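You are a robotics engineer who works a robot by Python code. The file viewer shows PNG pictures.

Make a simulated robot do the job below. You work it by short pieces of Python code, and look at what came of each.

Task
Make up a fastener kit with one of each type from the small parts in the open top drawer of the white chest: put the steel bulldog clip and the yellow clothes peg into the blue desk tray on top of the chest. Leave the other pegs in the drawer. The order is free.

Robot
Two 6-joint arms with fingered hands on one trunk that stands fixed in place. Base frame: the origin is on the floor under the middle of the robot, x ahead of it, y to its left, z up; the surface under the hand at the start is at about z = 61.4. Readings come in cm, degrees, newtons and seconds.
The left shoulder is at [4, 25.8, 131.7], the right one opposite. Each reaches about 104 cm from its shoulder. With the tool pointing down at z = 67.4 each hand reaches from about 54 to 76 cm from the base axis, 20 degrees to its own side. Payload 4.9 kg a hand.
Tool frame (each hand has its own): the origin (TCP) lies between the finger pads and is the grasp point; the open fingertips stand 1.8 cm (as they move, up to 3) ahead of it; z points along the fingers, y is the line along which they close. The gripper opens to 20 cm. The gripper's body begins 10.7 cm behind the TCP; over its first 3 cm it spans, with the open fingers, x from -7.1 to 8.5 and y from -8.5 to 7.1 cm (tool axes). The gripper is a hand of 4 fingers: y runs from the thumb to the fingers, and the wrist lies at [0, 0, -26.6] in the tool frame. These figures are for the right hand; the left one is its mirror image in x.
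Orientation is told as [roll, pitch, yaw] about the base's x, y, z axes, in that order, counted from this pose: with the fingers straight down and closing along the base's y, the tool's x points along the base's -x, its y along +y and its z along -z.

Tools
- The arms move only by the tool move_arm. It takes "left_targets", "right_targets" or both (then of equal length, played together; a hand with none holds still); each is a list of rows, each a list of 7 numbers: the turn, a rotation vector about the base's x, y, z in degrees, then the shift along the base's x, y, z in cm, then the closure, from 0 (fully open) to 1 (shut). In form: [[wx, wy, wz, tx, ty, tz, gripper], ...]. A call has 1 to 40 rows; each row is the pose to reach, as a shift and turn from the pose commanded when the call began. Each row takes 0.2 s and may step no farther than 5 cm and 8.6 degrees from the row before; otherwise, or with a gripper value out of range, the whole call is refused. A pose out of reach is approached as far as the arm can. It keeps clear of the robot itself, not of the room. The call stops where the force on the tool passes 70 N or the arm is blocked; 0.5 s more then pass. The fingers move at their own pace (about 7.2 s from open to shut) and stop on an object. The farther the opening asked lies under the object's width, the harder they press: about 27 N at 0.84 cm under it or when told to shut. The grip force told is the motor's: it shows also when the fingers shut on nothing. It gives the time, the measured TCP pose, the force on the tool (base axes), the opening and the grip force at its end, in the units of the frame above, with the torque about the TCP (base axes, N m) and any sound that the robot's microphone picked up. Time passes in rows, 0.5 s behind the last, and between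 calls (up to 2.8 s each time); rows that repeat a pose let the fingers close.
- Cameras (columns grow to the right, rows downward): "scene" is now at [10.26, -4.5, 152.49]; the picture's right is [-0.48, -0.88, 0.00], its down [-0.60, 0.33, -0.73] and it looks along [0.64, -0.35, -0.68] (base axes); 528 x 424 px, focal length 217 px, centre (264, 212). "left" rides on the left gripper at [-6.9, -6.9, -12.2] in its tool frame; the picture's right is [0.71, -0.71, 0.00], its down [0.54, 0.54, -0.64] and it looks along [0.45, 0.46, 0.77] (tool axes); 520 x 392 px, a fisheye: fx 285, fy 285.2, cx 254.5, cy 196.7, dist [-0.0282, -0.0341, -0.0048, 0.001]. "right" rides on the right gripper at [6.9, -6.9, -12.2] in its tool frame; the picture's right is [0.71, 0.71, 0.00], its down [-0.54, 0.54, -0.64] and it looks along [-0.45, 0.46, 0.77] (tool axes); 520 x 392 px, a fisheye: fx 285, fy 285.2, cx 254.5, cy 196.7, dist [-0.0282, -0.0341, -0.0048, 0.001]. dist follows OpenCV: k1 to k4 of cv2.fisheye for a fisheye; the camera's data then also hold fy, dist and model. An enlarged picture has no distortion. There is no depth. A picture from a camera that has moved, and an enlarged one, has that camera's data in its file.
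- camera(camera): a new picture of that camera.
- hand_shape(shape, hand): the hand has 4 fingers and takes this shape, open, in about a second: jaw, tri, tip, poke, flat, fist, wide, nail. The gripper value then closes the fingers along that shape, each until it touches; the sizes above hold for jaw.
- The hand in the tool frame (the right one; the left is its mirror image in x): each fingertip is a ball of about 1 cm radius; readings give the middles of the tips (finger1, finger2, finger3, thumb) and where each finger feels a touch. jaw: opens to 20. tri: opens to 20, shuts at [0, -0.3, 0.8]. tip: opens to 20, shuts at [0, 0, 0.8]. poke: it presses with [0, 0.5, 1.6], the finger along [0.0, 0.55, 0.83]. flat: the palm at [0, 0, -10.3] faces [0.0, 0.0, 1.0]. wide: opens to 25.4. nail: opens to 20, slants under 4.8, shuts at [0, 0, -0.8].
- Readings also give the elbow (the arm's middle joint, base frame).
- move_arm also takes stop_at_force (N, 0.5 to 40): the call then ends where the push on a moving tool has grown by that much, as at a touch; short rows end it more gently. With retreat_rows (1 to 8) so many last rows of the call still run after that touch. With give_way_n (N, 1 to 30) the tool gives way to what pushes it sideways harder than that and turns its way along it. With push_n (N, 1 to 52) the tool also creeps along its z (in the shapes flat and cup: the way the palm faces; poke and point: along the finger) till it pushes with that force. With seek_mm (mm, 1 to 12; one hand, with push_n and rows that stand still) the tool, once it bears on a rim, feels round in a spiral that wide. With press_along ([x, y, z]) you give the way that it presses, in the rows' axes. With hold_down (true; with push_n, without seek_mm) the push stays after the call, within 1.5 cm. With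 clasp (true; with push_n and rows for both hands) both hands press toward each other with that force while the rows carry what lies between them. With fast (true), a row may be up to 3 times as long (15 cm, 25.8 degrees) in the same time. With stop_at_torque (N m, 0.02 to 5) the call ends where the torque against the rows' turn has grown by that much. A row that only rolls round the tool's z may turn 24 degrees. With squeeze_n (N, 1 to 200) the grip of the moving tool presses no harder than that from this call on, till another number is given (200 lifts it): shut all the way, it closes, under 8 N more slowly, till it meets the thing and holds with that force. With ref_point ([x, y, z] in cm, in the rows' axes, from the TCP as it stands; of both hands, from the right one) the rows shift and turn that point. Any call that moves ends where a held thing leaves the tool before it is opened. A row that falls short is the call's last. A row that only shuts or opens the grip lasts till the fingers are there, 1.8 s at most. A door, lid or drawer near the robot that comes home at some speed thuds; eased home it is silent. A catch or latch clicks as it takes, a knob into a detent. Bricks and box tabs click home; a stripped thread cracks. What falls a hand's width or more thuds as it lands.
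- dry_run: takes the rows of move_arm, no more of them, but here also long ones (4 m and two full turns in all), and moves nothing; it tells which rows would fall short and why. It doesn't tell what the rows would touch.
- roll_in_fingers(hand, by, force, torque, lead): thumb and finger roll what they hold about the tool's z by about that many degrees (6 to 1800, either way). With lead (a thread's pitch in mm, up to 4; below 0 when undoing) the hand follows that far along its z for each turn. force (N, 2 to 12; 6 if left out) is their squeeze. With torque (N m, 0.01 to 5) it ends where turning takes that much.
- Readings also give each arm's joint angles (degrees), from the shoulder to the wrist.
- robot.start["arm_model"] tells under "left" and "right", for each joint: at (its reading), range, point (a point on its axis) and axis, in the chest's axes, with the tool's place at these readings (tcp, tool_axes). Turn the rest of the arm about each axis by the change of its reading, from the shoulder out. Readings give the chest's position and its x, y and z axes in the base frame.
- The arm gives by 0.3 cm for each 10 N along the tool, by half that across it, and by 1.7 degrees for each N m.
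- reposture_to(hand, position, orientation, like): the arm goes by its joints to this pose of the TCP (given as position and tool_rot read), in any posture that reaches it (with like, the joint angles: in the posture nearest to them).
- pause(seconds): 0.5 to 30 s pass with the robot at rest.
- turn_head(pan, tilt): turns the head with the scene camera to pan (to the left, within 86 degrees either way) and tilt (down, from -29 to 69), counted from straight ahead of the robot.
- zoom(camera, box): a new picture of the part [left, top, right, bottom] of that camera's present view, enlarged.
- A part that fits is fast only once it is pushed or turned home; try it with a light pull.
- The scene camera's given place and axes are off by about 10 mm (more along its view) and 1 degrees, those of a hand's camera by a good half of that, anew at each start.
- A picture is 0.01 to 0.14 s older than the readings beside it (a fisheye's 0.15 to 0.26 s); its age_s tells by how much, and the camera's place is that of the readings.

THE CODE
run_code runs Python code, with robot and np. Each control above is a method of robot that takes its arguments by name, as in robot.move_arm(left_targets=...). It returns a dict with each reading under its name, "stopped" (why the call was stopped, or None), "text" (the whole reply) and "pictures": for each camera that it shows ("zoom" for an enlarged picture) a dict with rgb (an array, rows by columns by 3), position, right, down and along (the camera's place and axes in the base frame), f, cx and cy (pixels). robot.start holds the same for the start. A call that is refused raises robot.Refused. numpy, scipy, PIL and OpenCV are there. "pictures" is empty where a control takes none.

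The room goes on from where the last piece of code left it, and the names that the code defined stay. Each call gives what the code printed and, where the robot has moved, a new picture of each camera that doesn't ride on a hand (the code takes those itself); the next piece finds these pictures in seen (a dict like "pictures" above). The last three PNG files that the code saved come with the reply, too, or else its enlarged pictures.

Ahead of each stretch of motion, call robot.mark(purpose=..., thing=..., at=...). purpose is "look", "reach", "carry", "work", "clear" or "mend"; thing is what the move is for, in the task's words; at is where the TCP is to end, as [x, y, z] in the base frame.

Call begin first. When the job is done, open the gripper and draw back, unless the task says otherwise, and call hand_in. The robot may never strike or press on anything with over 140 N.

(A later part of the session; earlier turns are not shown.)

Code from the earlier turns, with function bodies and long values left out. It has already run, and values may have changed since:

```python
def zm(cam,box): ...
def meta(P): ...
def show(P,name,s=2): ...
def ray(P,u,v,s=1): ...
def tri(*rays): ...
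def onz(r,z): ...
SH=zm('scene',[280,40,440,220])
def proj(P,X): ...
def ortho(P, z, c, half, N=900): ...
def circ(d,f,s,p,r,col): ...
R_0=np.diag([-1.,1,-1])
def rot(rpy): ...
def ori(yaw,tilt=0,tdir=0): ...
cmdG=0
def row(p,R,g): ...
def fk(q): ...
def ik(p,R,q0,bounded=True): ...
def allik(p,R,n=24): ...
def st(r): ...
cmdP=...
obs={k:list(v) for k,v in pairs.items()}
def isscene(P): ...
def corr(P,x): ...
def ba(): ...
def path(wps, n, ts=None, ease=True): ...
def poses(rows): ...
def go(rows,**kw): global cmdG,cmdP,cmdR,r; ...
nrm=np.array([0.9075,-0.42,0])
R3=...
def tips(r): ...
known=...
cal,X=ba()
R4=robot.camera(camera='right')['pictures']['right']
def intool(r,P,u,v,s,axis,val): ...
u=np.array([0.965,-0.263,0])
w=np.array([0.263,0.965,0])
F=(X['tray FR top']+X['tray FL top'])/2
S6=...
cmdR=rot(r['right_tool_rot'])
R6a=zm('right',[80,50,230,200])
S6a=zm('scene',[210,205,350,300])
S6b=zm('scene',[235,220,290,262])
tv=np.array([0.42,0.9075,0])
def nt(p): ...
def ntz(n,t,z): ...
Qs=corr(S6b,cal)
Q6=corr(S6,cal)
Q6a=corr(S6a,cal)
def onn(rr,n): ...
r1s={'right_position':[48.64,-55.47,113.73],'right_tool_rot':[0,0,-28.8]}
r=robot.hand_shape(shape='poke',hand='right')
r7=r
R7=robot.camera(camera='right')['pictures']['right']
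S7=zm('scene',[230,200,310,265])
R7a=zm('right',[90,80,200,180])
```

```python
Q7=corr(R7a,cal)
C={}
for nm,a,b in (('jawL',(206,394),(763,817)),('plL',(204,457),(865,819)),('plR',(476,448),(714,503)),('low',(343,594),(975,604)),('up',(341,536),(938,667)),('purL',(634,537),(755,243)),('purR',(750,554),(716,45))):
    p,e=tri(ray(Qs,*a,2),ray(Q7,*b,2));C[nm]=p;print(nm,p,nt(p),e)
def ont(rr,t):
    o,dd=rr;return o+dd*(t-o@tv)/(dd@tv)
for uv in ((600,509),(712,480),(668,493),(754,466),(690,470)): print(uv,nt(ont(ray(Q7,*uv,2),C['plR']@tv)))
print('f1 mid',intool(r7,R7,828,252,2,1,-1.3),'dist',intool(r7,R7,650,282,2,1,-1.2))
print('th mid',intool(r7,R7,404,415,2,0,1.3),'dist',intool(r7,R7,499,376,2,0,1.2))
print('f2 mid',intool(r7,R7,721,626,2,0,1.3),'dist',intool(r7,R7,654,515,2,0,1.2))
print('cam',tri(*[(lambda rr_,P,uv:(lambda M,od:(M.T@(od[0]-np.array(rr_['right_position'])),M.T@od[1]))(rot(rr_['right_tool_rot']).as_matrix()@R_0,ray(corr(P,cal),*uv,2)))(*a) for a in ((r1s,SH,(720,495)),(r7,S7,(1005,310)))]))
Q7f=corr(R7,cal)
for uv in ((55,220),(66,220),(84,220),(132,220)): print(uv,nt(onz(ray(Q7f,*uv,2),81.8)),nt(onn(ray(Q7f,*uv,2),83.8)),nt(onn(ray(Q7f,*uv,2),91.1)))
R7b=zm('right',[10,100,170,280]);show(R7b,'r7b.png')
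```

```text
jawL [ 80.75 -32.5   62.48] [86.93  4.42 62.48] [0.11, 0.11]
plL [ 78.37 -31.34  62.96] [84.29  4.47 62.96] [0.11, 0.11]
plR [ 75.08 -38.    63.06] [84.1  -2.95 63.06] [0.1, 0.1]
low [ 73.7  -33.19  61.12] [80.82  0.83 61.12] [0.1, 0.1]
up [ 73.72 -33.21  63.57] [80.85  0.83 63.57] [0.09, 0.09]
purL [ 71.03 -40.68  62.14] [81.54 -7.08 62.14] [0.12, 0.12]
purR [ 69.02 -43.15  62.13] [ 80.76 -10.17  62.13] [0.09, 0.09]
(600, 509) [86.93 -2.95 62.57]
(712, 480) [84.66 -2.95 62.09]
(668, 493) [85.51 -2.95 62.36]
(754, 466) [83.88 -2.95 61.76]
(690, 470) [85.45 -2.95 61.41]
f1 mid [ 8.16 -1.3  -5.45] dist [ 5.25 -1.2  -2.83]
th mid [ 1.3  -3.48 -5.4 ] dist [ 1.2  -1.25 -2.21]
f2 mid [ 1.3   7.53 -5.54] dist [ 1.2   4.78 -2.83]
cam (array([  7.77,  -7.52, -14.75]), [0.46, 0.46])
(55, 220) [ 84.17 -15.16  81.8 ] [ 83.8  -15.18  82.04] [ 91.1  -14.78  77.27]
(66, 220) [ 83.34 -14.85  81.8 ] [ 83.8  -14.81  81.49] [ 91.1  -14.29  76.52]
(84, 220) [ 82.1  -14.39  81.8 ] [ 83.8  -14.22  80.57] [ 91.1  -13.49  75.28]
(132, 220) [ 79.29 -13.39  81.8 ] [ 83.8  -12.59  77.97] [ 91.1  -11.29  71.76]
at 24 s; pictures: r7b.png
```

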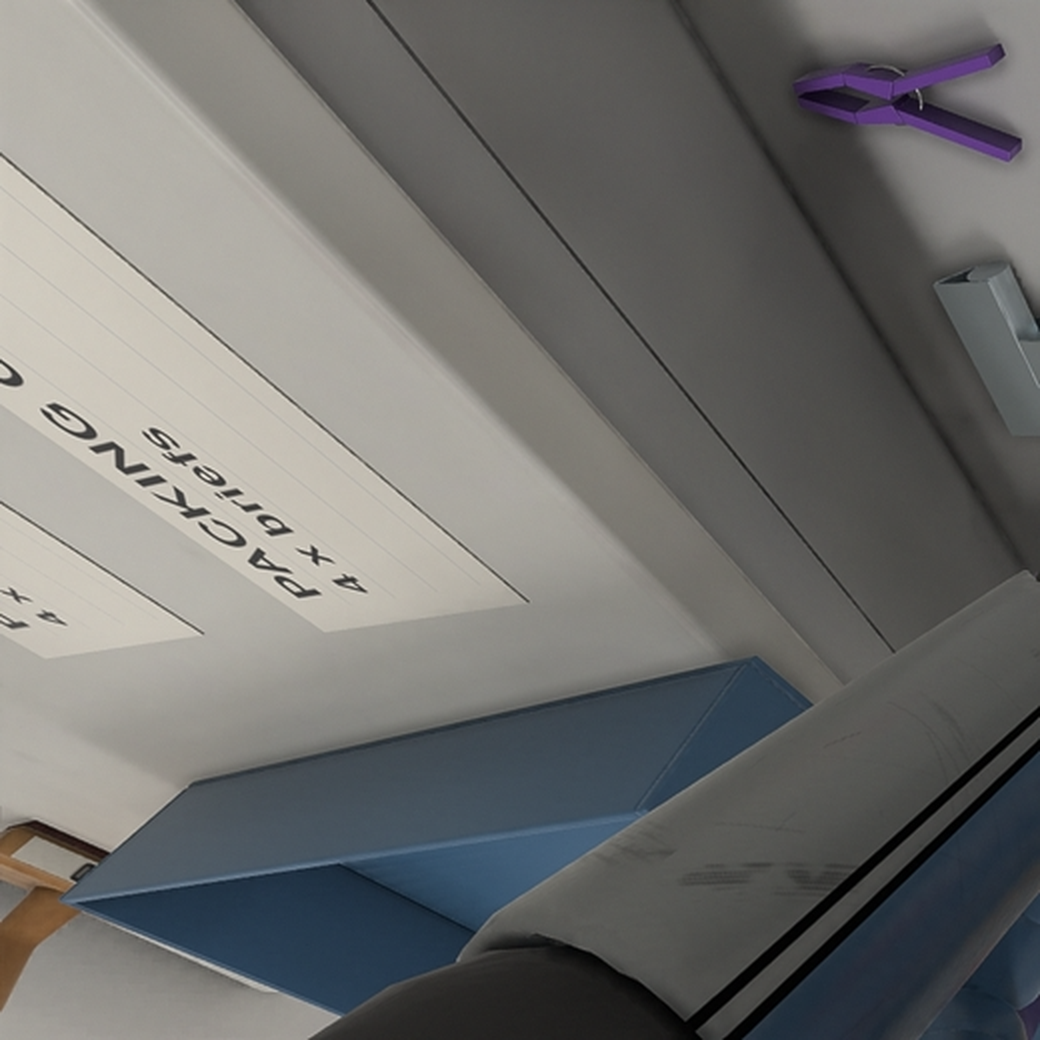

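```python
def boxd(p,lo_,hi_):
    q=np.maximum(np.maximum(np.array(lo_)-p,p-np.array(hi_)),0);return np.linalg.norm(q)
def env(p):
    a=nt(p);b=np.array([(p-F)@u,(p-F)@w,p[2]])
    return {'top':boxd(a,[83.6,-90,79.8],[135,21,81.8]),'rail':boxd(a,[85.5,-40,76.5],[135,21,80]),
      'front':boxd(a,[48.2,-40,55],[50.7,20,78.8]),'inner':boxd(a,[50,-36,55],[51.9,17,72.5]),
      'lwall':boxd(a,[50,15.3,55],[92,18.5,73]),'rwall':boxd(a,[50,-38,55],[92,-34.6,73]),'back':boxd(a,[90.8,-36,55],[93,17,73]),
      'trayF':boxd(b,[0,-10,81.8],[0.3,10,86.3]),'trayL':boxd(b,[0,9.7,81.8],[28,10,86.3]),'trayR':boxd(b,[0,-10,81.8],[28,-9.7,86.3])}
def chain(pts,rs):
    out=[]
    for (a,b),r_ in zip(zip(pts[:-1],pts[1:]),rs):
        for s_ in (0,.33,.66,1): out.append((np.array(a)*(1-s_)+np.array(b)*s_,r_))
    return out
def handmodel(fingers):
    S=[(np.array([0,0,-13.5]),5.0),(np.array([0,0,-18]),3.7),(np.array([0,0,-22]),4.5),(np.array([0,0,-26.6]),6.0),(np.array([7.8,-7.6,-14.2]),2.4)]
    for dv,fg in zip(([1,0],[0,1],[-1,0],[0,-1]),fingers):
        P=[(dv[0]*a,dv[1]*a,z) for a,z in [(5.6,-11.5)]+fg]
        S+=chain(P,(1.5,1.4,1.15))+[(np.array([dv[0]*5.5,dv[1]*5.5,-13.2]),2.2)]
    return S
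curl=[(8.2,-5.45),(5.2,-2.8),(3.3,-3.4)]
POKE=handmodel([curl,curl,curl,[(3.5,-5.4),(1.4,-2),(0,0.8)]])
def check(rows,model,every=2):
    q=np.array(r['right_joint angles'])
    for i,(p,R,g_) in enumerate(poses(rows)):
        if i%every and i!=len(rows)-1: continue
        M=R.as_matrix()@R_0;mod=model(g_) if callable(model) else model
        q,e=ik(p,R,q);pts=fk(q)[2]
        S=[(p+M@c,r_) for c,r_ in mod]+[(pts[3]*(1-s_)+pts[5]*s_,5.5) for s_ in np.linspace(0,1,10)]
        best={}
        for c,r_ in S:
            for k,v in env(c).items(): best[k]=min(best.get(k,99),v-r_)
        print(i,nt(p),'low',round(min(c[2]-r_ for c,r_ in S),1),{k:round(float(v),1) for k,v in best.items() if v<4},'j',q[[3,5,6]].round(),round(e,2))
TD=-24.8
def tcp_for(ball,R): return ball-R.apply(R_0@[0,0,0.8])
Rp=ori(20.2,36,TD)
ball0=ntz(82.3,0.75,64.8)
wps=[(ntz(70.5,-4,75),ori(14,22,-20),cmdG),(tcp_for(ntz(78,-0.6,68.8),Rp),ori(19,34,TD),cmdG),(tcp_for(ball0+[0,0,2.0],Rp),Rp,cmdG)]
rows=path(wps,16)
check(rows,POKE)
print(robot.dry_run(right_targets=rows+[row(tcp_for(ball0-[0,0,0.5],Rp),Rp,cmdG)])['text'])
```

```text
0 [67.03 -6.37 83.58] low 81.6 {} j [  99. -132.  -48.] 0.0
2 [67.5  -5.91 81.4 ] low 79.5 {} j [  98. -123.  -56.] 0.0
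4 [68.56 -5.13 78.43] low 76.5 {} j [  96. -110.  -65.] 0.0
6 [70.26 -4.13 75.36] low 73.5 {} j [ 92. -97. -74.] 0.0
8 [72.7  -2.9  72.69] low 70.8 {} j [ 86. -84. -81.] 0.0
10 [75.78 -1.42 70.52] low 68.7 {'trayF': 3.7} j [ 77. -72. -85.] 0.0
12 [78.72 -0.14 68.8 ] low 67.0 {'top': 3.0, 'rail': 3.6, 'trayF': 3.3} j [ 68. -64. -87.] 0.0
14 [81.16  0.56 67.72] low 65.9 {'top': 2.5, 'rail': 1.5, 'trayF': 2.9} j [ 60. -58. -87.] 0.0
15 [81.83  0.75 67.45] low 65.6 {'top': 2.3, 'rail': 1.0, 'trayF': 2.5, 'trayR': 3.8} j [ 57. -57. -87.] 0.0
every row is in reach
right fingertips at the last pose, as now bent (base frame): [[69.9, -34.1, 66.5], [72.0, -29.9, 66.3], [75.4, -31.6, 69.0], [75.0, -33.9, 64.2]]
at 24 s; pictures: scene
```

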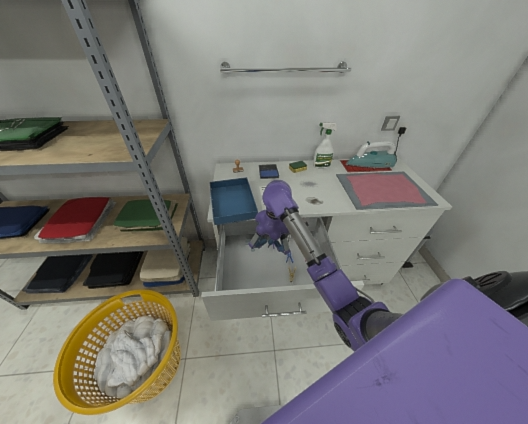

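```python
Rp=ori(20.2,38,TD)
wps=[(ntz(70.5,-4,75),ori(14,23,-20),cmdG),(tcp_for(ntz(78,-0.6,68.6),Rp),ori(19,36,TD),cmdG),(tcp_for(ball0+[0,0,1.7],Rp),Rp,cmdG)]
rows=path(wps,16)
robot.mark(purpose='mend',thing='steel bulldog clip',at=tcp_for(ball0,Rp).tolist())
go(rows);r8=r
R8=robot.camera(camera='right')['pictures']['right'];show(R8,'r8.png')
R8a=zm('right',[190,90,370,260]);show(R8a,'r8a.png')
S8=zm('scene',[220,210,300,275]);show(S8,'s8.png')
```

```text
stopped None t 27.4
   right_position [74.43, -33.68, 67.14]
   right_tool_rot [-28.6, -25.7, 26.8]
   right_ft_force [0.2, -0.3, -0.2]
   right_torque [-0.02, 0.02, 0.01]
   right_finger_gap 0.0
   right_gripper_force 0.1
   right_shape poke
   right_fingertips [[3.42, -0.06, -3.93], [-0.01, 3.41, -4.02], [-3.38, 0.05, -3.96], [-0.05, 0.05, 0.82]]
   right_joint angles [22.2, 1.0, 0.0, 57.5, -5.2, -53.9, -86.6]
   right_elbow [20.94, -26.51, 98.23]
   right joints allow a turn about the tool's z of [260.0, -80.0]
  > right joints allow a turn about the tool's z of: [260.0, -80.0]
at 27 s; pictures: scene, r8.png, r8a.png, s8.png
```

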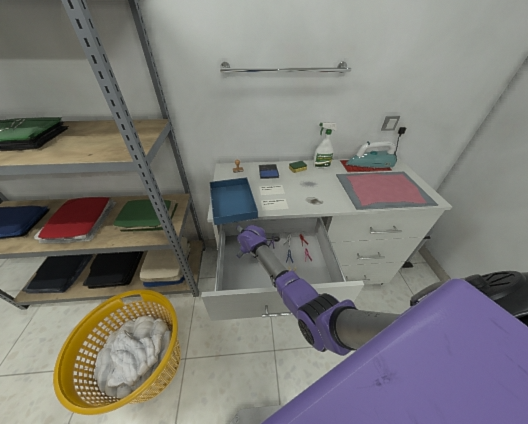

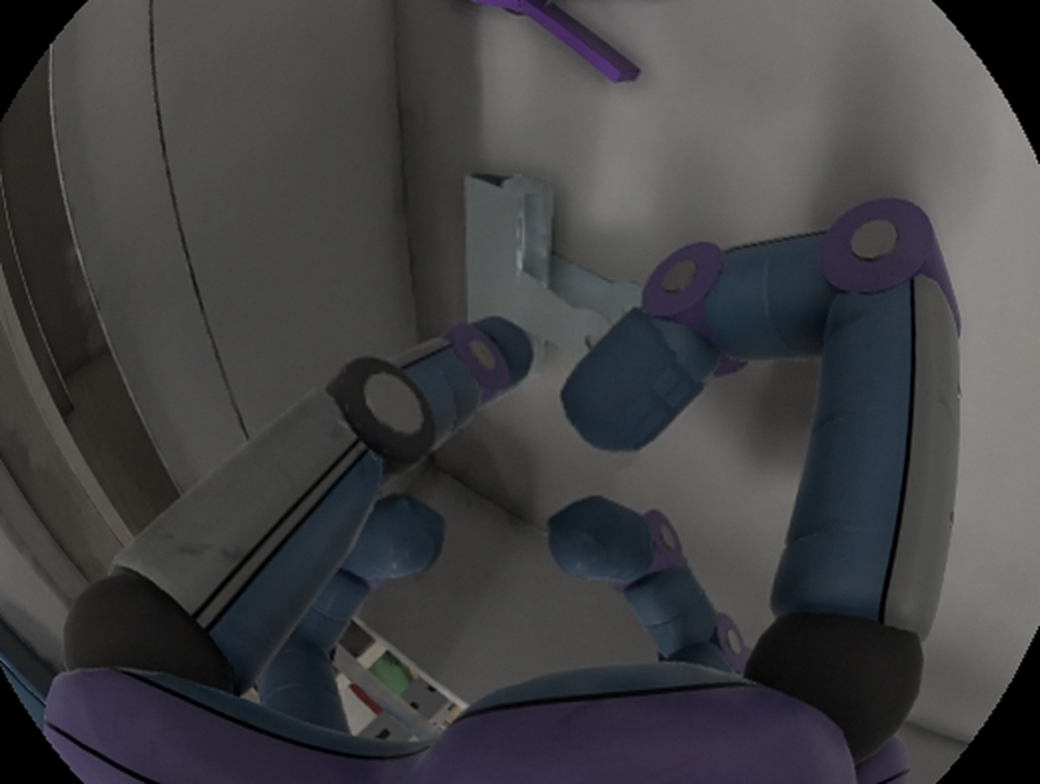

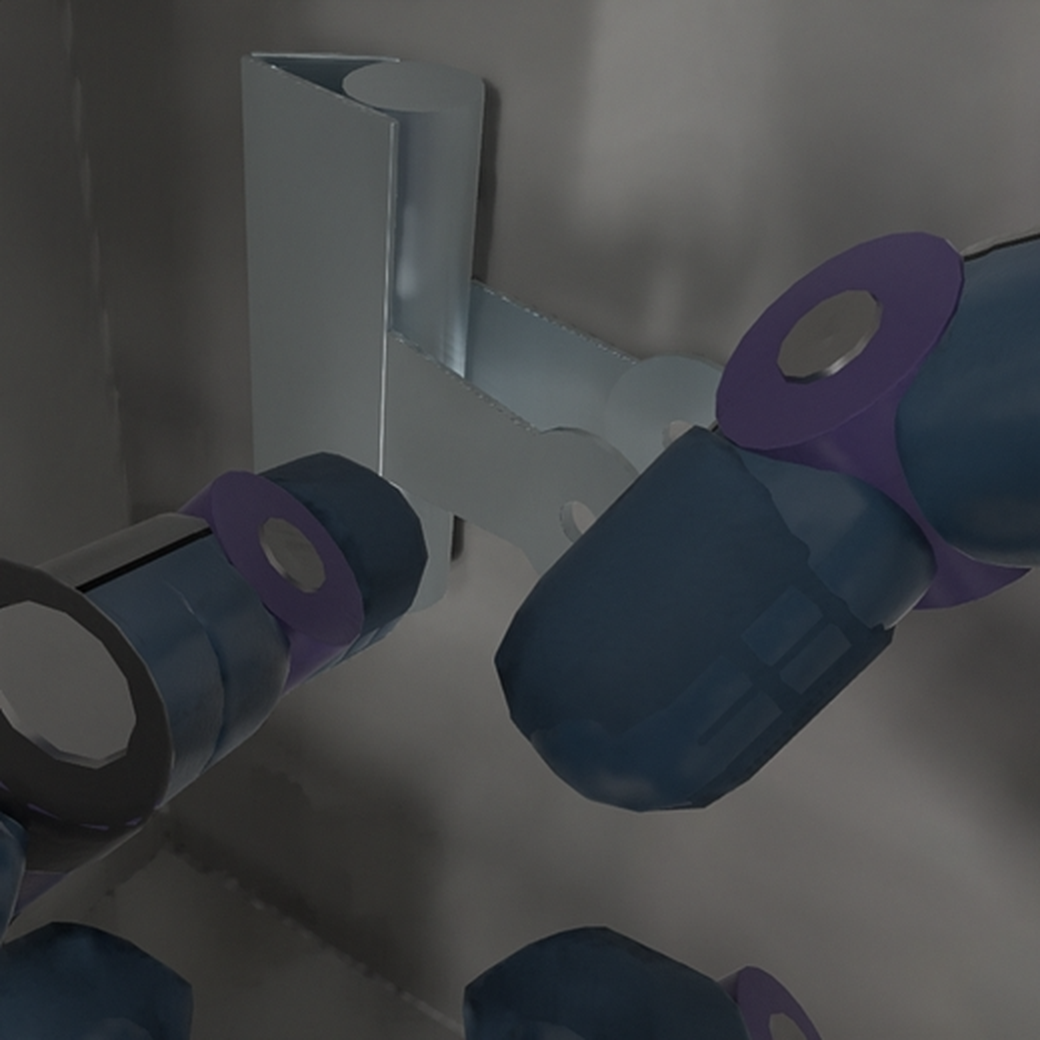

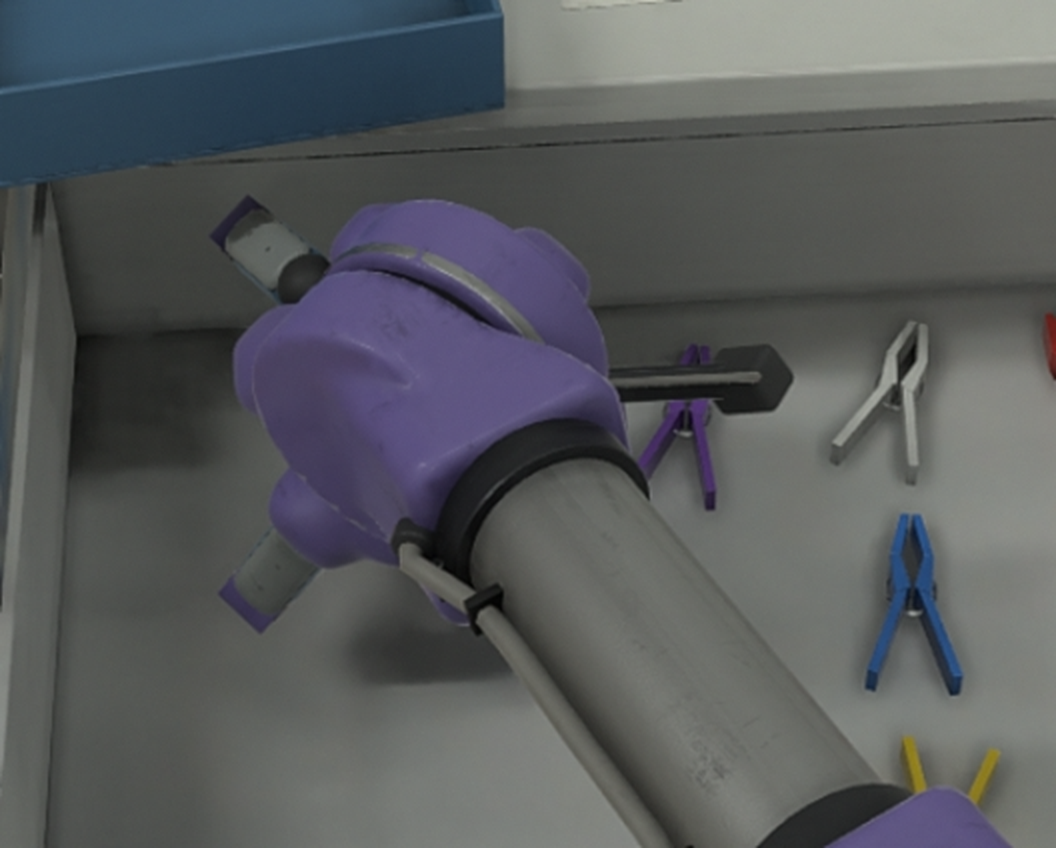

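```python
obs['c2 plR']=[(S6b,476,448,2),(R7a,714,503,2),(R8a,393,121,2)]
obs['c2 jawR']=[(R7a,600,509,2),(R8a,242,58,2)]
obs['c2 low']=[(S6b,343,594,2),(R7a,975,604,2),(R8a,679,436,2)]
obs['c2 up']=[(S6b,341,536,2),(R7a,938,667,2),(R8a,578,522,2)]
obs['c2 neckR']=[(R7a,775,622,2),(R8a,388,333,2)]
obs['c2 plL']=[(S6b,204,457,2),(R7a,865,819,2)]
obs['clip hole'].append((R4,415,454,2));obs['clip jaw L'].append((R4,633,372,2));obs['clip jaw R'].append((R4,464,214,2))
obs['tray FR bot'].append((R7b,755,657,2));obs['tray FR top'].append((R7b,640,811,2));obs['tray BR top'].append((R7b,62,901,2));obs['card FL'].append((R7b,528,602,2));obs['card BL'].append((R7b,324,632,2))
T8=tips(r8);known.append((T8[3],(R8a,342,540,2)))
cal,X=ba()
for k in X:
    if k.startswith('c2'): print(k,nt(X[k]))
print('ball',nt(T8[3]),proj(corr(R8a,cal),T8[3])*2)
```

```text
cam [-0.38  0.85  0.34  0.44  0.44 -0.68  0.12  0.25 -0.11  0.2   0.24 -0.91] rms 0.7962456034135399
clip hole [ 59.86 -33.72  64.24] [0.07 0.07 0.12]
clip jaw L [ 53.41 -31.58  62.05] [0.05 0.08 0.12]
clip jaw R [ 55.1  -38.59  62.08] [0.05 0.05 0.14]
clip plate top L [ 54.6  -31.23  63.11] [0.06 0.08 0.17]
clip plate top R [ 56.28 -38.31  63.22] [0.08 0.06 0.23]
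peg leg L [ 55.58 -43.56  62.92] [0.07 0.05 0.16]
peg leg R [ 53.64 -46.03  62.91] [0.06 0.05 0.16]
peg nose [ 48.86 -40.29  62.9 ] [0.05 0.06 0.15]
peg pivot [ 51.57 -42.42  62.91] [0.06 0.05 0.16]
tray FR top [ 74.33 -36.67  86.41] [0.13 0.06 0.08]
tray FL top [ 79.27 -17.55  86.39] [0.14 0.11 0.09]
tray BL top [106.17 -24.87  86.36] [0.22 0.14 0.11]
tray BR top [101.1  -43.97  86.38] [0.21 0.09 0.09]
tray FR bot [ 74.23 -36.71  82.05] [0.12 0.06 0.09]
card FL [ 77.81 -41.07  82.03] [0.14 0.06 0.09]
card FR [ 73.26 -52.8   82.02] [0.13 0.08 0.11]
card BL [ 84.82 -43.82  82.05] [0.15 0.07 0.09]
top BL [129.97 -36.03  81.99] [0.32 0.16 0.11]
back L floor [ 88.82 -24.14  61.76] [0.23 0.13 0.25]
handle end [ 32.71 -35.54  69.15] [0.08 0.1  0.23]
tray BL floor [105.44 -24.91  82.43] [0.27 0.13 0.15]
tray FL bot [ 79.07 -17.55  82.04] [0.14 0.12 0.1 ]
c2 plR [ 74.84 -37.86  63.48] [0.26 0.05 0.31]
c2 jawR [ 78.27 -38.97  61.94] [0.59 0.06 0.63]
c2 low [ 73.39 -33.16  61.71] [0.17 0.08 0.23]
c2 up [ 73.36 -33.17  64.15] [0.16 0.08 0.2 ]
c2 neckR [ 75.84 -35.52  63.55] [0.59 0.17 0.66]
c2 plL [ 78.2  -31.33  63.34] [0.24 0.09 0.28]
c2 plR [83.82 -2.93 63.48]
c2 jawR [87.4  -2.49 61.94]
c2 low [80.53  0.73 61.71]
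c2 up [80.51  0.71 64.15]
c2 neckR [83.74 -0.38 63.55]
c2 plL [84.13  4.41 63.34]
ball [82.19  0.77 66.49] [329.28 562.54]
at 27 s; pictures: none, as the robot has not moved
```

```python
rows=[[0,0,0,0,0,-dz,cmdG] for dz in (0.4,0.8,1.1,1.3,1.45,1.6,1.75,1.9,2.05,2.2)]
go(rows,stop_at_force=2.5)
print(nt(tips(r)[3]))
R9a=zm('right',[190,90,370,260]);show(R9a,'r9a.png')
```

```text
stopped stopped in row 10 (right hand): the force on the tool changed by as much as was asked; the commanded pose now lies on the row's line, as far along as the tool got t 29.8
   right_position [74.59, -33.71, 65.34]
   right_tool_rot [-28.6, -25.7, 26.8]
   right_ft_force [-0.4, 0.0, 1.1]
   right_torque [-0.02, 0.0, 0.01]
   right_finger_gap 0.0
   right_gripper_force 0.1
   right_shape poke
   right_fingertips [[3.42, -0.06, -3.93], [-0.01, 3.41, -4.02], [-3.38, 0.05, -3.96], [-0.05, 0.05, 0.82]]
   right_touch [None, None, None, [0.59, -0.18, 2.01]]
   right_joint angles [23.5, 1.0, 0.0, 53.0, -7.4, -50.3, -86.1]
   right_elbow [21.66, -26.38, 98.83]
   right joints allow a turn about the tool's z of [250.0, -80.0]
  > right joints allow a turn about the tool's z of: [250.0, -80.0]
  > stopped in row 10 (right hand): the force on the tool changed by as much as was asked; the commanded pose now lies on the row's line, as far along as the tool got
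[82.35  0.81 64.69]
at 30 s; pictures: scene, r9a.png
```

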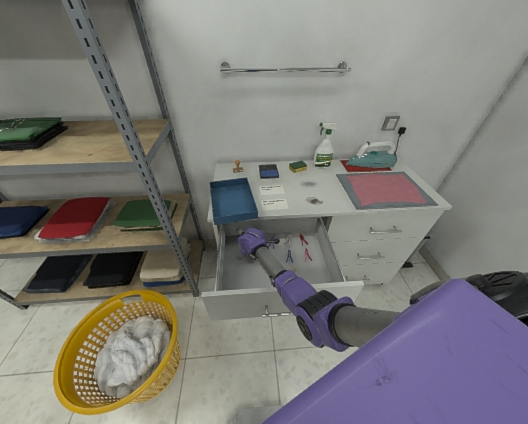

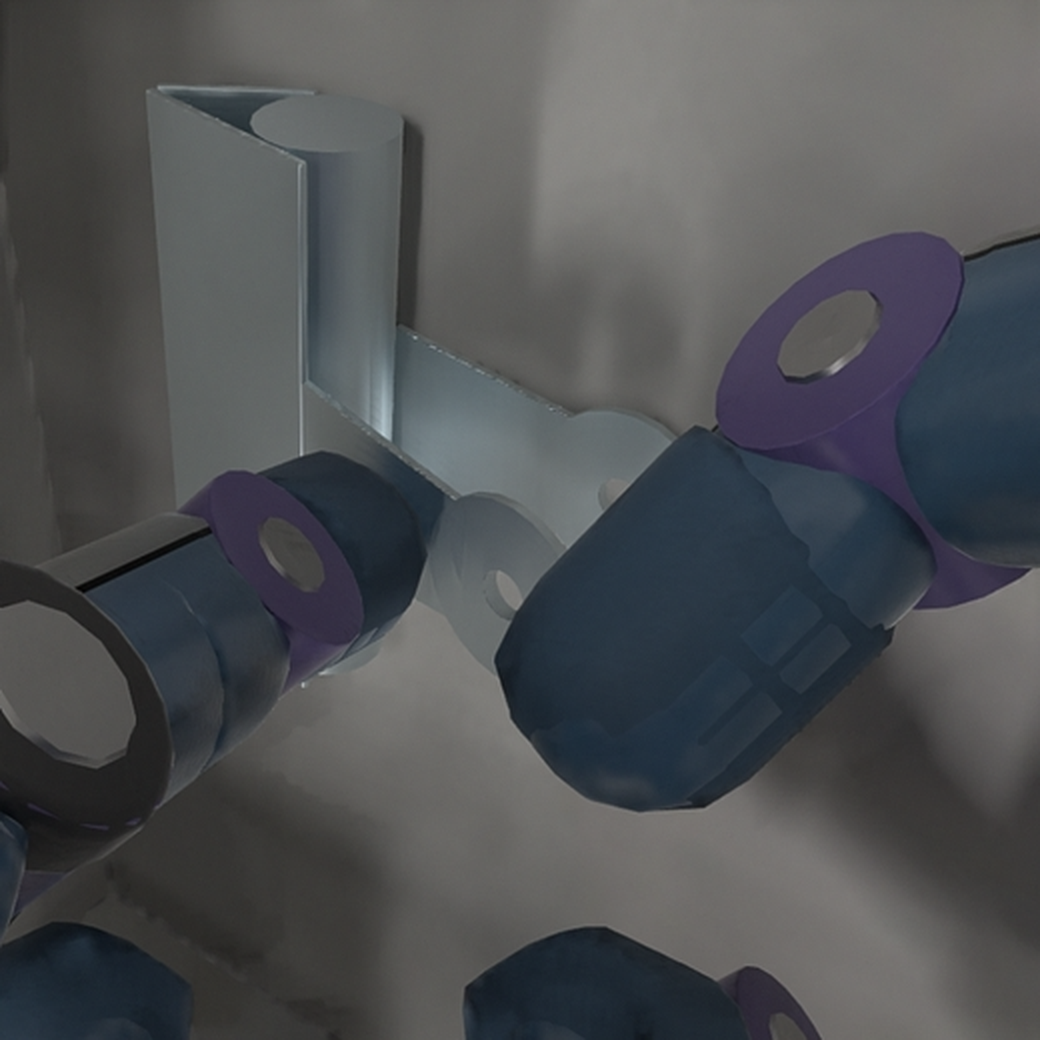

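```python
b0=tips(r)[3];b0=cmdP+cmdR.apply(R_0@[0,0,0.8]);b1=ntz(67.0,0.0,b0[2])
N=22;rows=[]
for i in range(1,N+1):
    s_=i/N;s_=0.3*s_+0.7*(3*s_**2-2*s_**3)
    R=ori(20.2,38-20*s_**1.3,TD)
    rows.append([float(v) for v in row(tcp_for(b0+(b1-b0)*s_,R),R,cmdG)])
check(rows,POKE,3)
t=robot.dry_run(right_targets=rows)['text'];print(t)
if 'fall short' not in t:
    robot.mark(purpose='mend',thing='steel bulldog clip',at=poses(rows)[-1][0].tolist())
    go(rows,push_n=3,press_along=[0,0,-1]);r10=r
    print(nt(tips(r)[3]),cmdP)
    R10=robot.camera(camera='right')['pictures']['right'];show(R10,'r10.png')
    R10a=zm('right',[190,90,370,260]);show(R10a,'r10a.png')
```

```text
0 [81.58  0.72 65.34] low 63.6 {'rail': 2.8} j [ 54. -51. -86.] 0.0
3 [80.09  0.65 65.35] low 63.6 {'rail': 3.7} j [ 58. -53. -86.] 0.0
6 [77.85  0.54 65.37] low 63.6 {} j [ 62. -58. -87.] 0.0
9 [75.2   0.41 65.39] low 63.6 {} j [ 67. -64. -87.] 0.0
12 [72.44  0.28 65.42] low 63.6 {} j [ 72. -71. -86.] 0.0
15 [69.9   0.15 65.44] low 63.6 {} j [ 75. -77. -86.] 0.0
18 [67.9   0.06 65.46] low 63.6 {} j [ 77. -82. -85.] 0.0
21 [66.75 -0.   65.47] low 63.6 {} j [ 78. -85. -84.] 0.0
every row is in reach
right fingertips at the last pose, as now bent (base frame): [[56.4, -28.7, 68.4], [58.4, -24.4, 68.4], [62.5, -26.3, 69.9], [60.8, -28.1, 64.7]]
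stopped None t 34.6
   right_position [60.61, -27.99, 65.56]
   right_tool_rot [-12.9, -12.7, 21.5]
   right_ft_force [0.3, -0.4, 3.3]
   right_torque [-0.04, -0.03, -0.03]
   right_finger_gap 0.0
   right_gripper_force 0.1
   right_shape poke
   right_fingertips [[3.42, -0.06, -3.93], [-0.01, 3.41, -4.02], [-3.38, 0.05, -3.96], [-0.05, 0.05, 0.82]]
   right_touch [None, None, None, [0.61, -0.09, 1.91]]
   right_joint angles [9.6, -1.5, 0.0, 78.3, 15.1, -85.1, -83.7]
   right_elbow [13.38, -24.73, 95.42]
   right joints allow a turn about the tool's z of [250.0, -80.0]
  > right joints allow a turn about the tool's z of: [250.0, -80.0]
[67.01  0.13 64.78] [ 60.58 -28.04  65.47]
at 35 s; pictures: scene, r10.png, r10a.png
```

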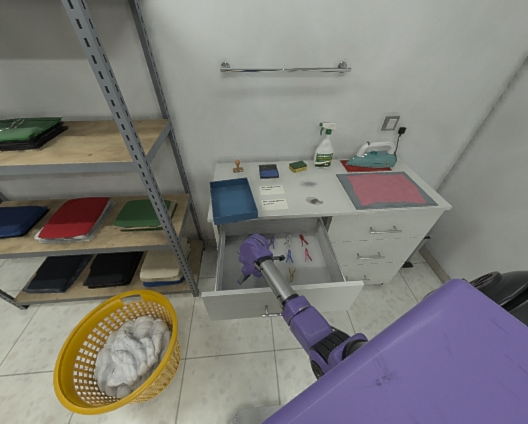

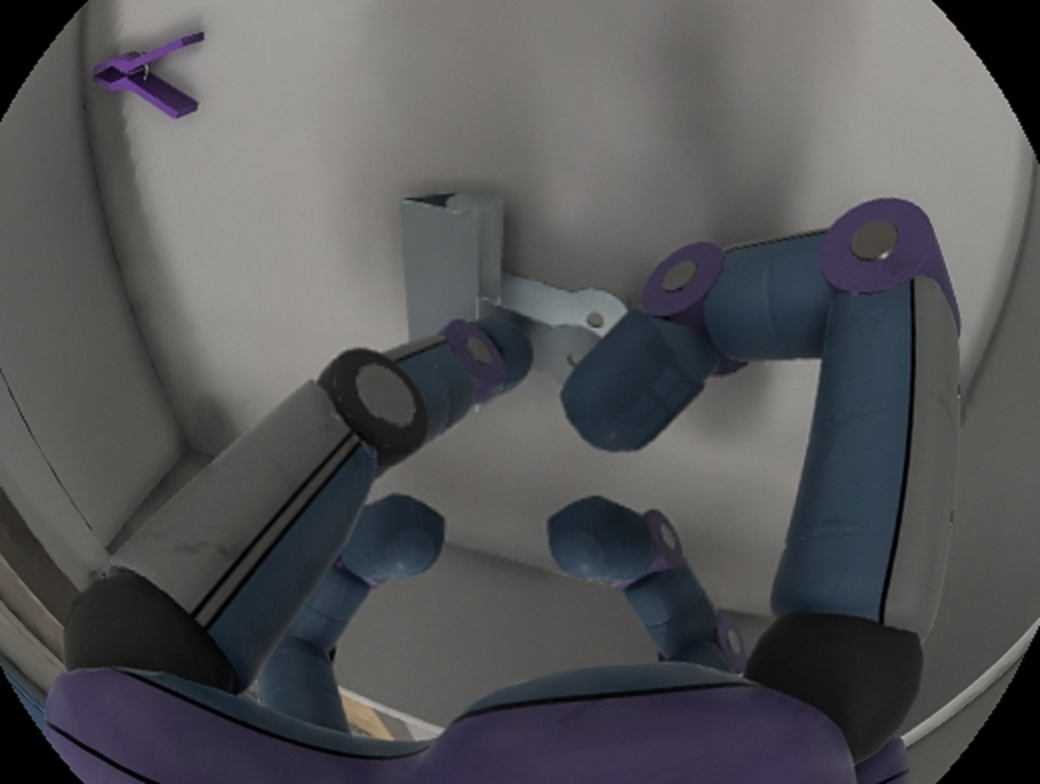

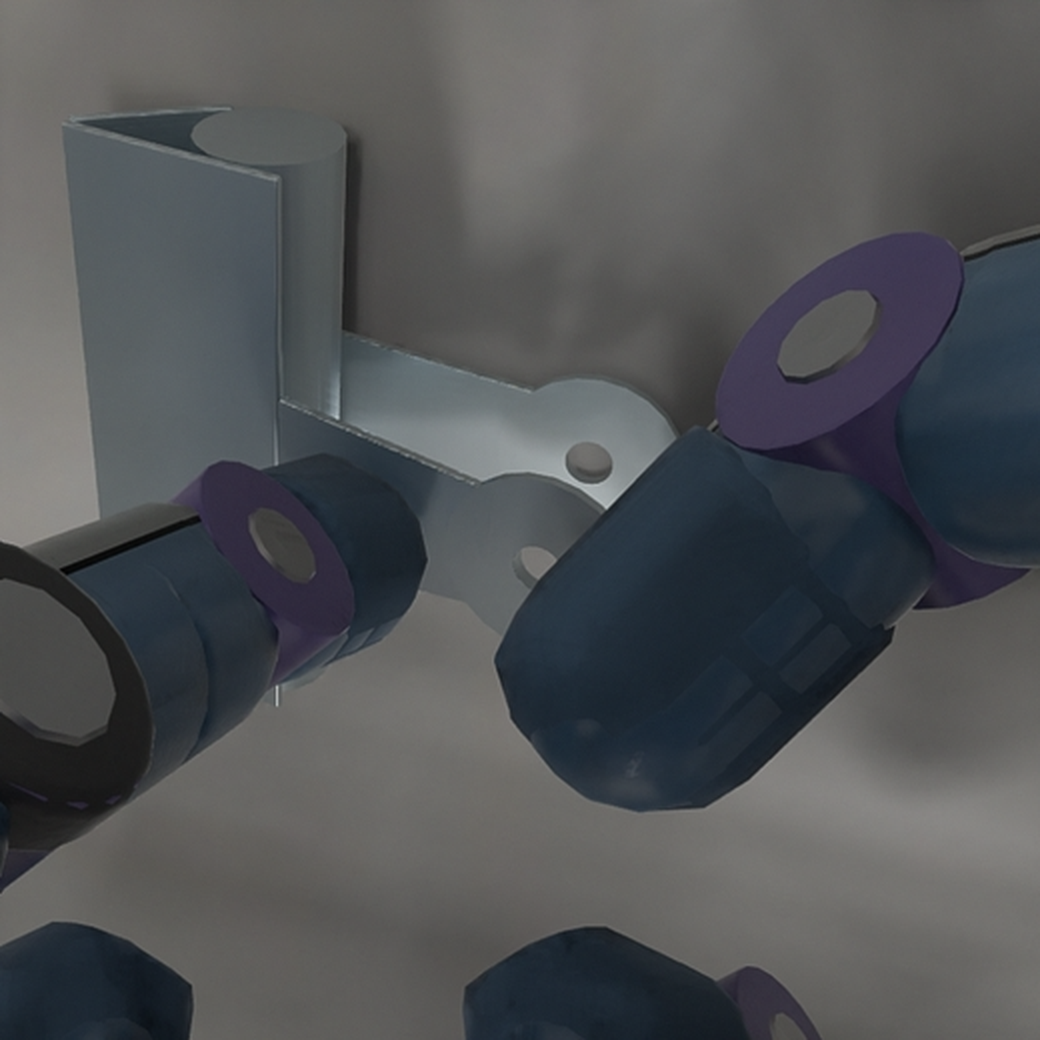

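```python
Q=corr(R10a,cal)
for nm,uv,z in (('plR',(277,178),63.42),('plL',(277,706),63.42),('barrelR',(269,137),62.5),('low',(589,462),61.68),('up',(537,568),64.1),('jawR',(63,125),62.9)):
    print(nm,nt(onz(ray(Q,*uv,2),z)))
idle=[(9.7,-6.8),(12.4,-3.85),(14.65,-1.25)]
def pinchf(g_):
    rr=1+10*(1-g_)
    return [(np.interp(rr,[1,3,5.5,8,11],[4.8,6.3,7.6,8.3,8.3]),-5.6),(np.interp(rr,[1,3,5.5,8,11],[2.6,4.4,6.5,8.4,10]),-2.1),(rr,0.8)]
TIP=lambda g_:handmodel([idle,pinchf(g_),idle,pinchf(g_)])
cmdP=np.array(r['right_position'],float)
rows=path([(cmdP+[0,0,1.8],ori(20,16,TD),cmdG),(ntz(68.4,0,71),ori(5),cmdG)],9)
check(rows,POKE,4);check(rows[-1:],TIP(0))
robot.mark(purpose='mend',thing='steel bulldog clip',at=ntz(68.5,0,63.4).tolist())
go(rows)
r=robot.hand_shape(shape='tip',hand='right');st(r);cmdG=0;r11=r
R11=robot.camera(camera='right')['pictures']['right'];show(R11,'r11.png')
R11a=zm('right',[200,60,340,200]);show(R11a,'r11a.png')
S11=zm('scene',[215,230,295,295]);show(S11,'s11.png')
```

```text
plR [68.08 -3.64 63.42]
plL [68.27  3.7  63.42]
barrelR [68.52 -3.68 62.5 ]
low [64.76  0.13 61.68]
up [64.84  0.08 64.1 ]
jawR [70.79 -3.66 62.9 ]
0 [66.76  0.06 66.11] low 64.2 {} j [ 79. -87. -83.] 0.0
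4 [67.17  0.04 69.67] low 67.7 {} j [  78. -102.  -74.] 0.0
8 [68.4  0.  71. ] low 69.0 {} j [  68. -113.  -59.] 0.0
0 [68.4  0.  71. ] low 69.0 {'front': 3.8, 'inner': 2.6} j [  68. -113.  -59.] 0.0
stopped None t 36.9
   right_position [62.13, -28.7, 70.73]
   right_tool_rot [-0.2, 0.1, 4.7]
   right_ft_force [0.5, -0.5, 0.4]
   right_torque [0.0, -0.04, -0.03]
   right_finger_gap 0.0
   right_gripper_force 0.0
   right_shape poke
   right_fingertips [[3.42, -0.06, -3.93], [-0.01, 3.41, -4.02], [-3.38, 0.05, -3.96], [-0.05, 0.05, 0.82]]
   right_joint angles [24.1, 3.0, 0.0, 68.3, 39.6, -113.0, -58.8]
   right_elbow [22.25, -27.78, 99.09]
   right joints allow a turn about the tool's z of [230.0, -110.0]
  > right joints allow a turn about the tool's z of: [230.0, -110.0]
stopped None t 37.8
   right_position [62.1, -28.67, 70.77]
   right_tool_rot [-0.3, 0.0, 4.9]
   right_ft_force [0.1, -0.3, -0.5]
   right_torque [-0.02, -0.03, 0.0]
   right_finger_gap 18.76
   right_gripper_force 0.2
   right_shape tip
   right_fingertips [[13.82, -0.02, -0.77], [0.0, 10.44, 0.9], [-14.02, 0.07, -0.82], [0.03, -10.8, 0.95]]
   right_joint angles [24.0, 2.9, 0.0, 68.4, 39.6, -113.0, -58.9]
   right_elbow [22.25, -27.78, 99.09]
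at 38 s; pictures: scene, r11.png, r11a.png, s11.png
```

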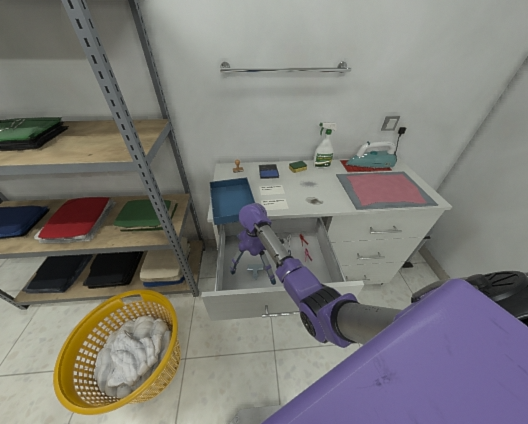

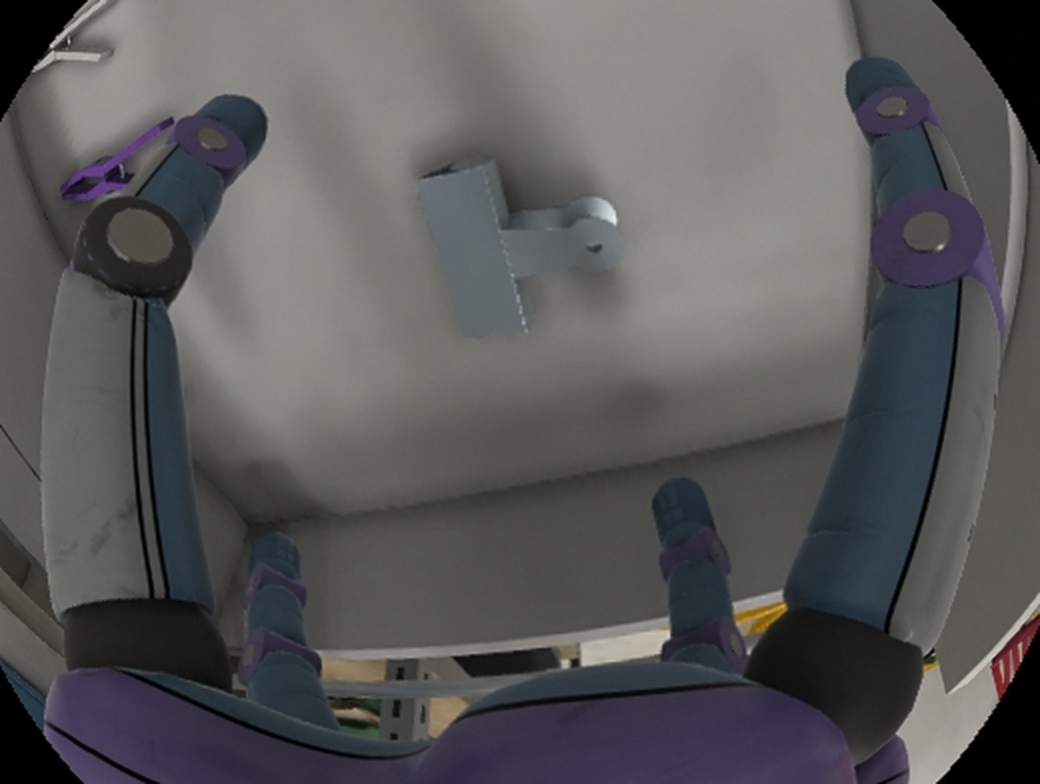

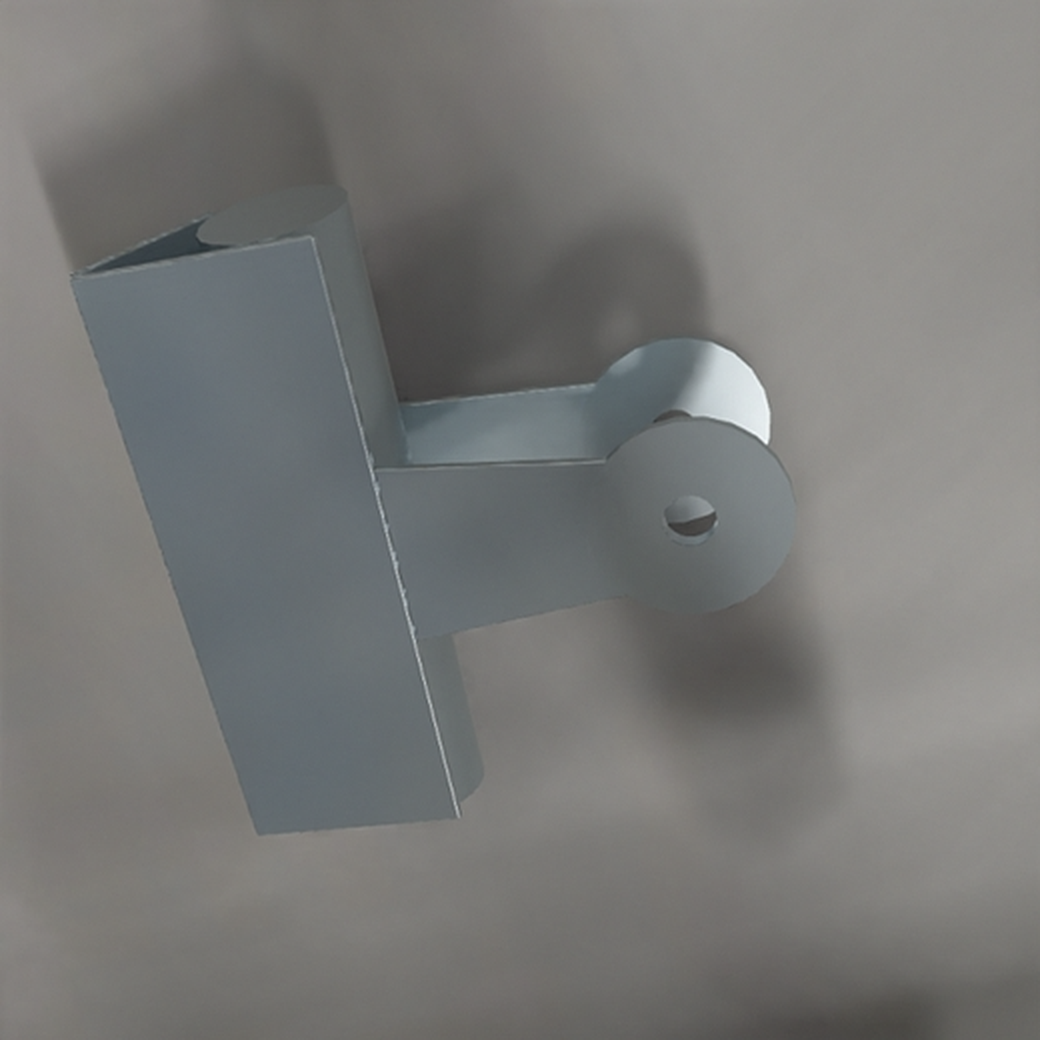

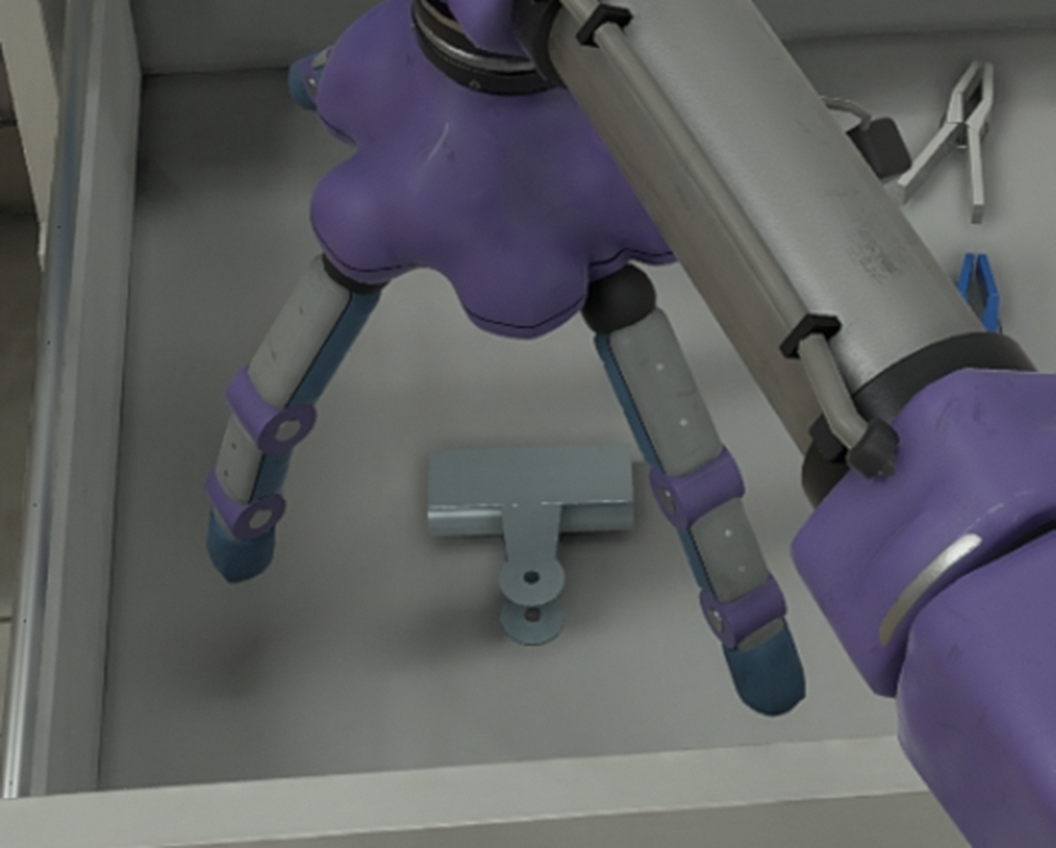

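```python
Qa=corr(R11a,cal);Qb=corr(S11,cal);Qc=corr(R10a,cal)
D={}
for nm,a,b,c in (('plR',(313,238),(633,502),(277,178)),('plL',(458,818),(428,508),(277,706)),('jawR',(73,279),(631,447),(63,125)),('jawL',(257,834),(430,453),None),('up',(690,520),(531,577),(537,568))):
    rs=[ray(Qa,*a,2),ray(Qb,*b,2)]+([ray(Qc,*c,2)] if c else [])
    p,e=tri(*rs);D[nm]=p;print(nm,nt(p),e,nt(onz(rs[0],p[2])))
print('barrel end',nt(ont(ray(Qa,272,217,2),D['plR']@tv)),nt(ont(ray(Qc,269,137,2),D['plR']@tv)))
ax=D['plL']-D['plR']+D['jawL']-D['jawR'];yawc=np.degrees(np.arctan2(-ax[0],ax[1]));print(yawc)
Qf=corr(R11,cal)
print([nt(onz(ray(Qf,*p,2),61.55)) for p in ((853,10),(872,200),(864,330))])
Qf=corr(R10,cal)
print([nt(onz(ray(Qf,*p,2),61.55)) for p in ((1031,200),(1022,330),(990,450))])
Qf=corr(R3,cal)
print([nt(onz(ray(Qf,*p,2),61.55)) for p in ((843,100),(818,320),(757,541))])
gp=ntz(68.55,0.02,63.45)
rows=path([(ntz(68.6,0.02,67),ori(-22),0.5),(gp,ori(yawc),0.55)],22,ts=[0,0.6,1])
check(rows,TIP,3)
```

```text
plR [68.16 -3.65 63.34] [0.11, 0.11, 0.07] [68.26 -3.59 63.34]
plL [68.32  3.67 63.38] [0.13, 0.11, 0.06] [68.45  3.72 63.38]
jawR [70.82 -3.73 62.89] [0.11, 0.13, 0.07] [70.93 -3.7  62.89]
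jawL [71.06  3.61 62.77] [0.13, 0.13] [71.17  3.71 62.77]
up [64.89  0.09 64.02] [0.09, 0.08, 0.06] [64.98  0.12 64.02]
barrel end [68.74 -3.65 62.4 ] [68.56 -3.65 62.41]
-26.44088324594483
[array([51.45, -8.3 , 61.55]), array([51.3 ,  1.05, 61.55]), array([51.2 ,  8.53, 61.55])]
[array([50.91, -8.27, 61.55]), array([49.52, -3.7 , 61.55]), array([48.12,  1.54, 61.55])]
[array([ 51.66, -14.54,  61.55]), array([51.43, -3.66, 61.55]), array([51.02, 14.35, 61.55])]
0 [68.41  0.   70.91] low 69.0 {'front': 3.7, 'inner': 2.5} j [  68. -113.  -58.] 0.0
3 [68.46  0.01 70.38] low 68.4 {'front': 3.1, 'inner': 1.9} j [  67. -112.  -53.] 0.0
6 [68.53  0.01 69.45] low 67.5 {'front': 2.5, 'inner': 1.3} j [  66. -110.  -46.] 0.0
9 [68.58  0.02 68.21] low 66.3 {'front': 2.2, 'inner': 1.0} j [  63. -107.  -39.] 0.0
12 [68.6   0.02 66.81] low 64.9 {'front': 2.1, 'inner': 0.9} j [  61. -104.  -36.] 0.0
15 [68.59  0.02 65.37] low 63.4 {'front': 2.1, 'inner': 0.9} j [  58. -101.  -35.] 0.0
18 [68.57  0.02 64.15] low 62.2 {'front': 2.1, 'inner': 0.9} j [ 56. -98. -35.] 0.0
21 [68.55  0.02 63.45] low 61.5 {'front': 2.1, 'inner': 0.9} j [ 54. -97. -36.] 0.0
at 38 s; pictures: none, as the robot has not moved
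```

```python
gp=ntz(68.65,0.03,63.42)
rows=path([(ntz(68.7,0.03,67),ori(-22),0.55),(gp,ori(yawc),0.55)],22,ts=[0,0.6,1])
for rw in rows: rw[6]=0.55
robot.mark(purpose='mend',thing='steel bulldog clip',at=gp.tolist())
go(rows,stop_at_force=4);r12=r;print(gp,[nt(p) for p in tips(r)])
R12=robot.camera(camera='right')['pictures']['right'];show(R12,'r12.png')
R12a=zm('right',[135,70,350,270]);show(R12a,'r12a.png')
S12=zm('scene',[228,245,288,293]);show(S12,'s12.png')
```

```text
stopped None t 42.9
   right_position [62.4, -28.71, 63.34]
   right_tool_rot [0.1, -0.3, -26.3]
   right_ft_force [-0.3, -0.1, 4.0]
   right_torque [0.09, -0.04, 0.01]
   right_finger_gap 8.97
   right_gripper_force 0.0
   right_shape tip
   right_fingertips [[14.57, -0.01, -1.29], [0.09, 5.42, 0.83], [-14.68, -0.05, -1.3], [-0.04, -5.46, 0.73]]
   right_touch [None, [-0.03, 5.35, 1.92], None, [0.27, -5.77, 1.94]]
   right_joint angles [26.6, 2.7, 0.0, 53.7, 31.4, -96.0, -36.2]
   right_elbow [23.44, -27.89, 99.62]
   right joints allow a turn about the tool's z of [200.0, -130.0]
  > right joints allow a turn about the tool's z of: [200.0, -130.0]
[ 62.32 -28.81  63.42] [array([54.11,  0.51, 64.55]), array([68.74,  5.58, 62.52]), array([83.35, -0.27, 64.72]), array([68.59, -5.3 , 62.6 ])]
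at 43 s; pictures: scene, r12.png, r12a.png, s12.png
```

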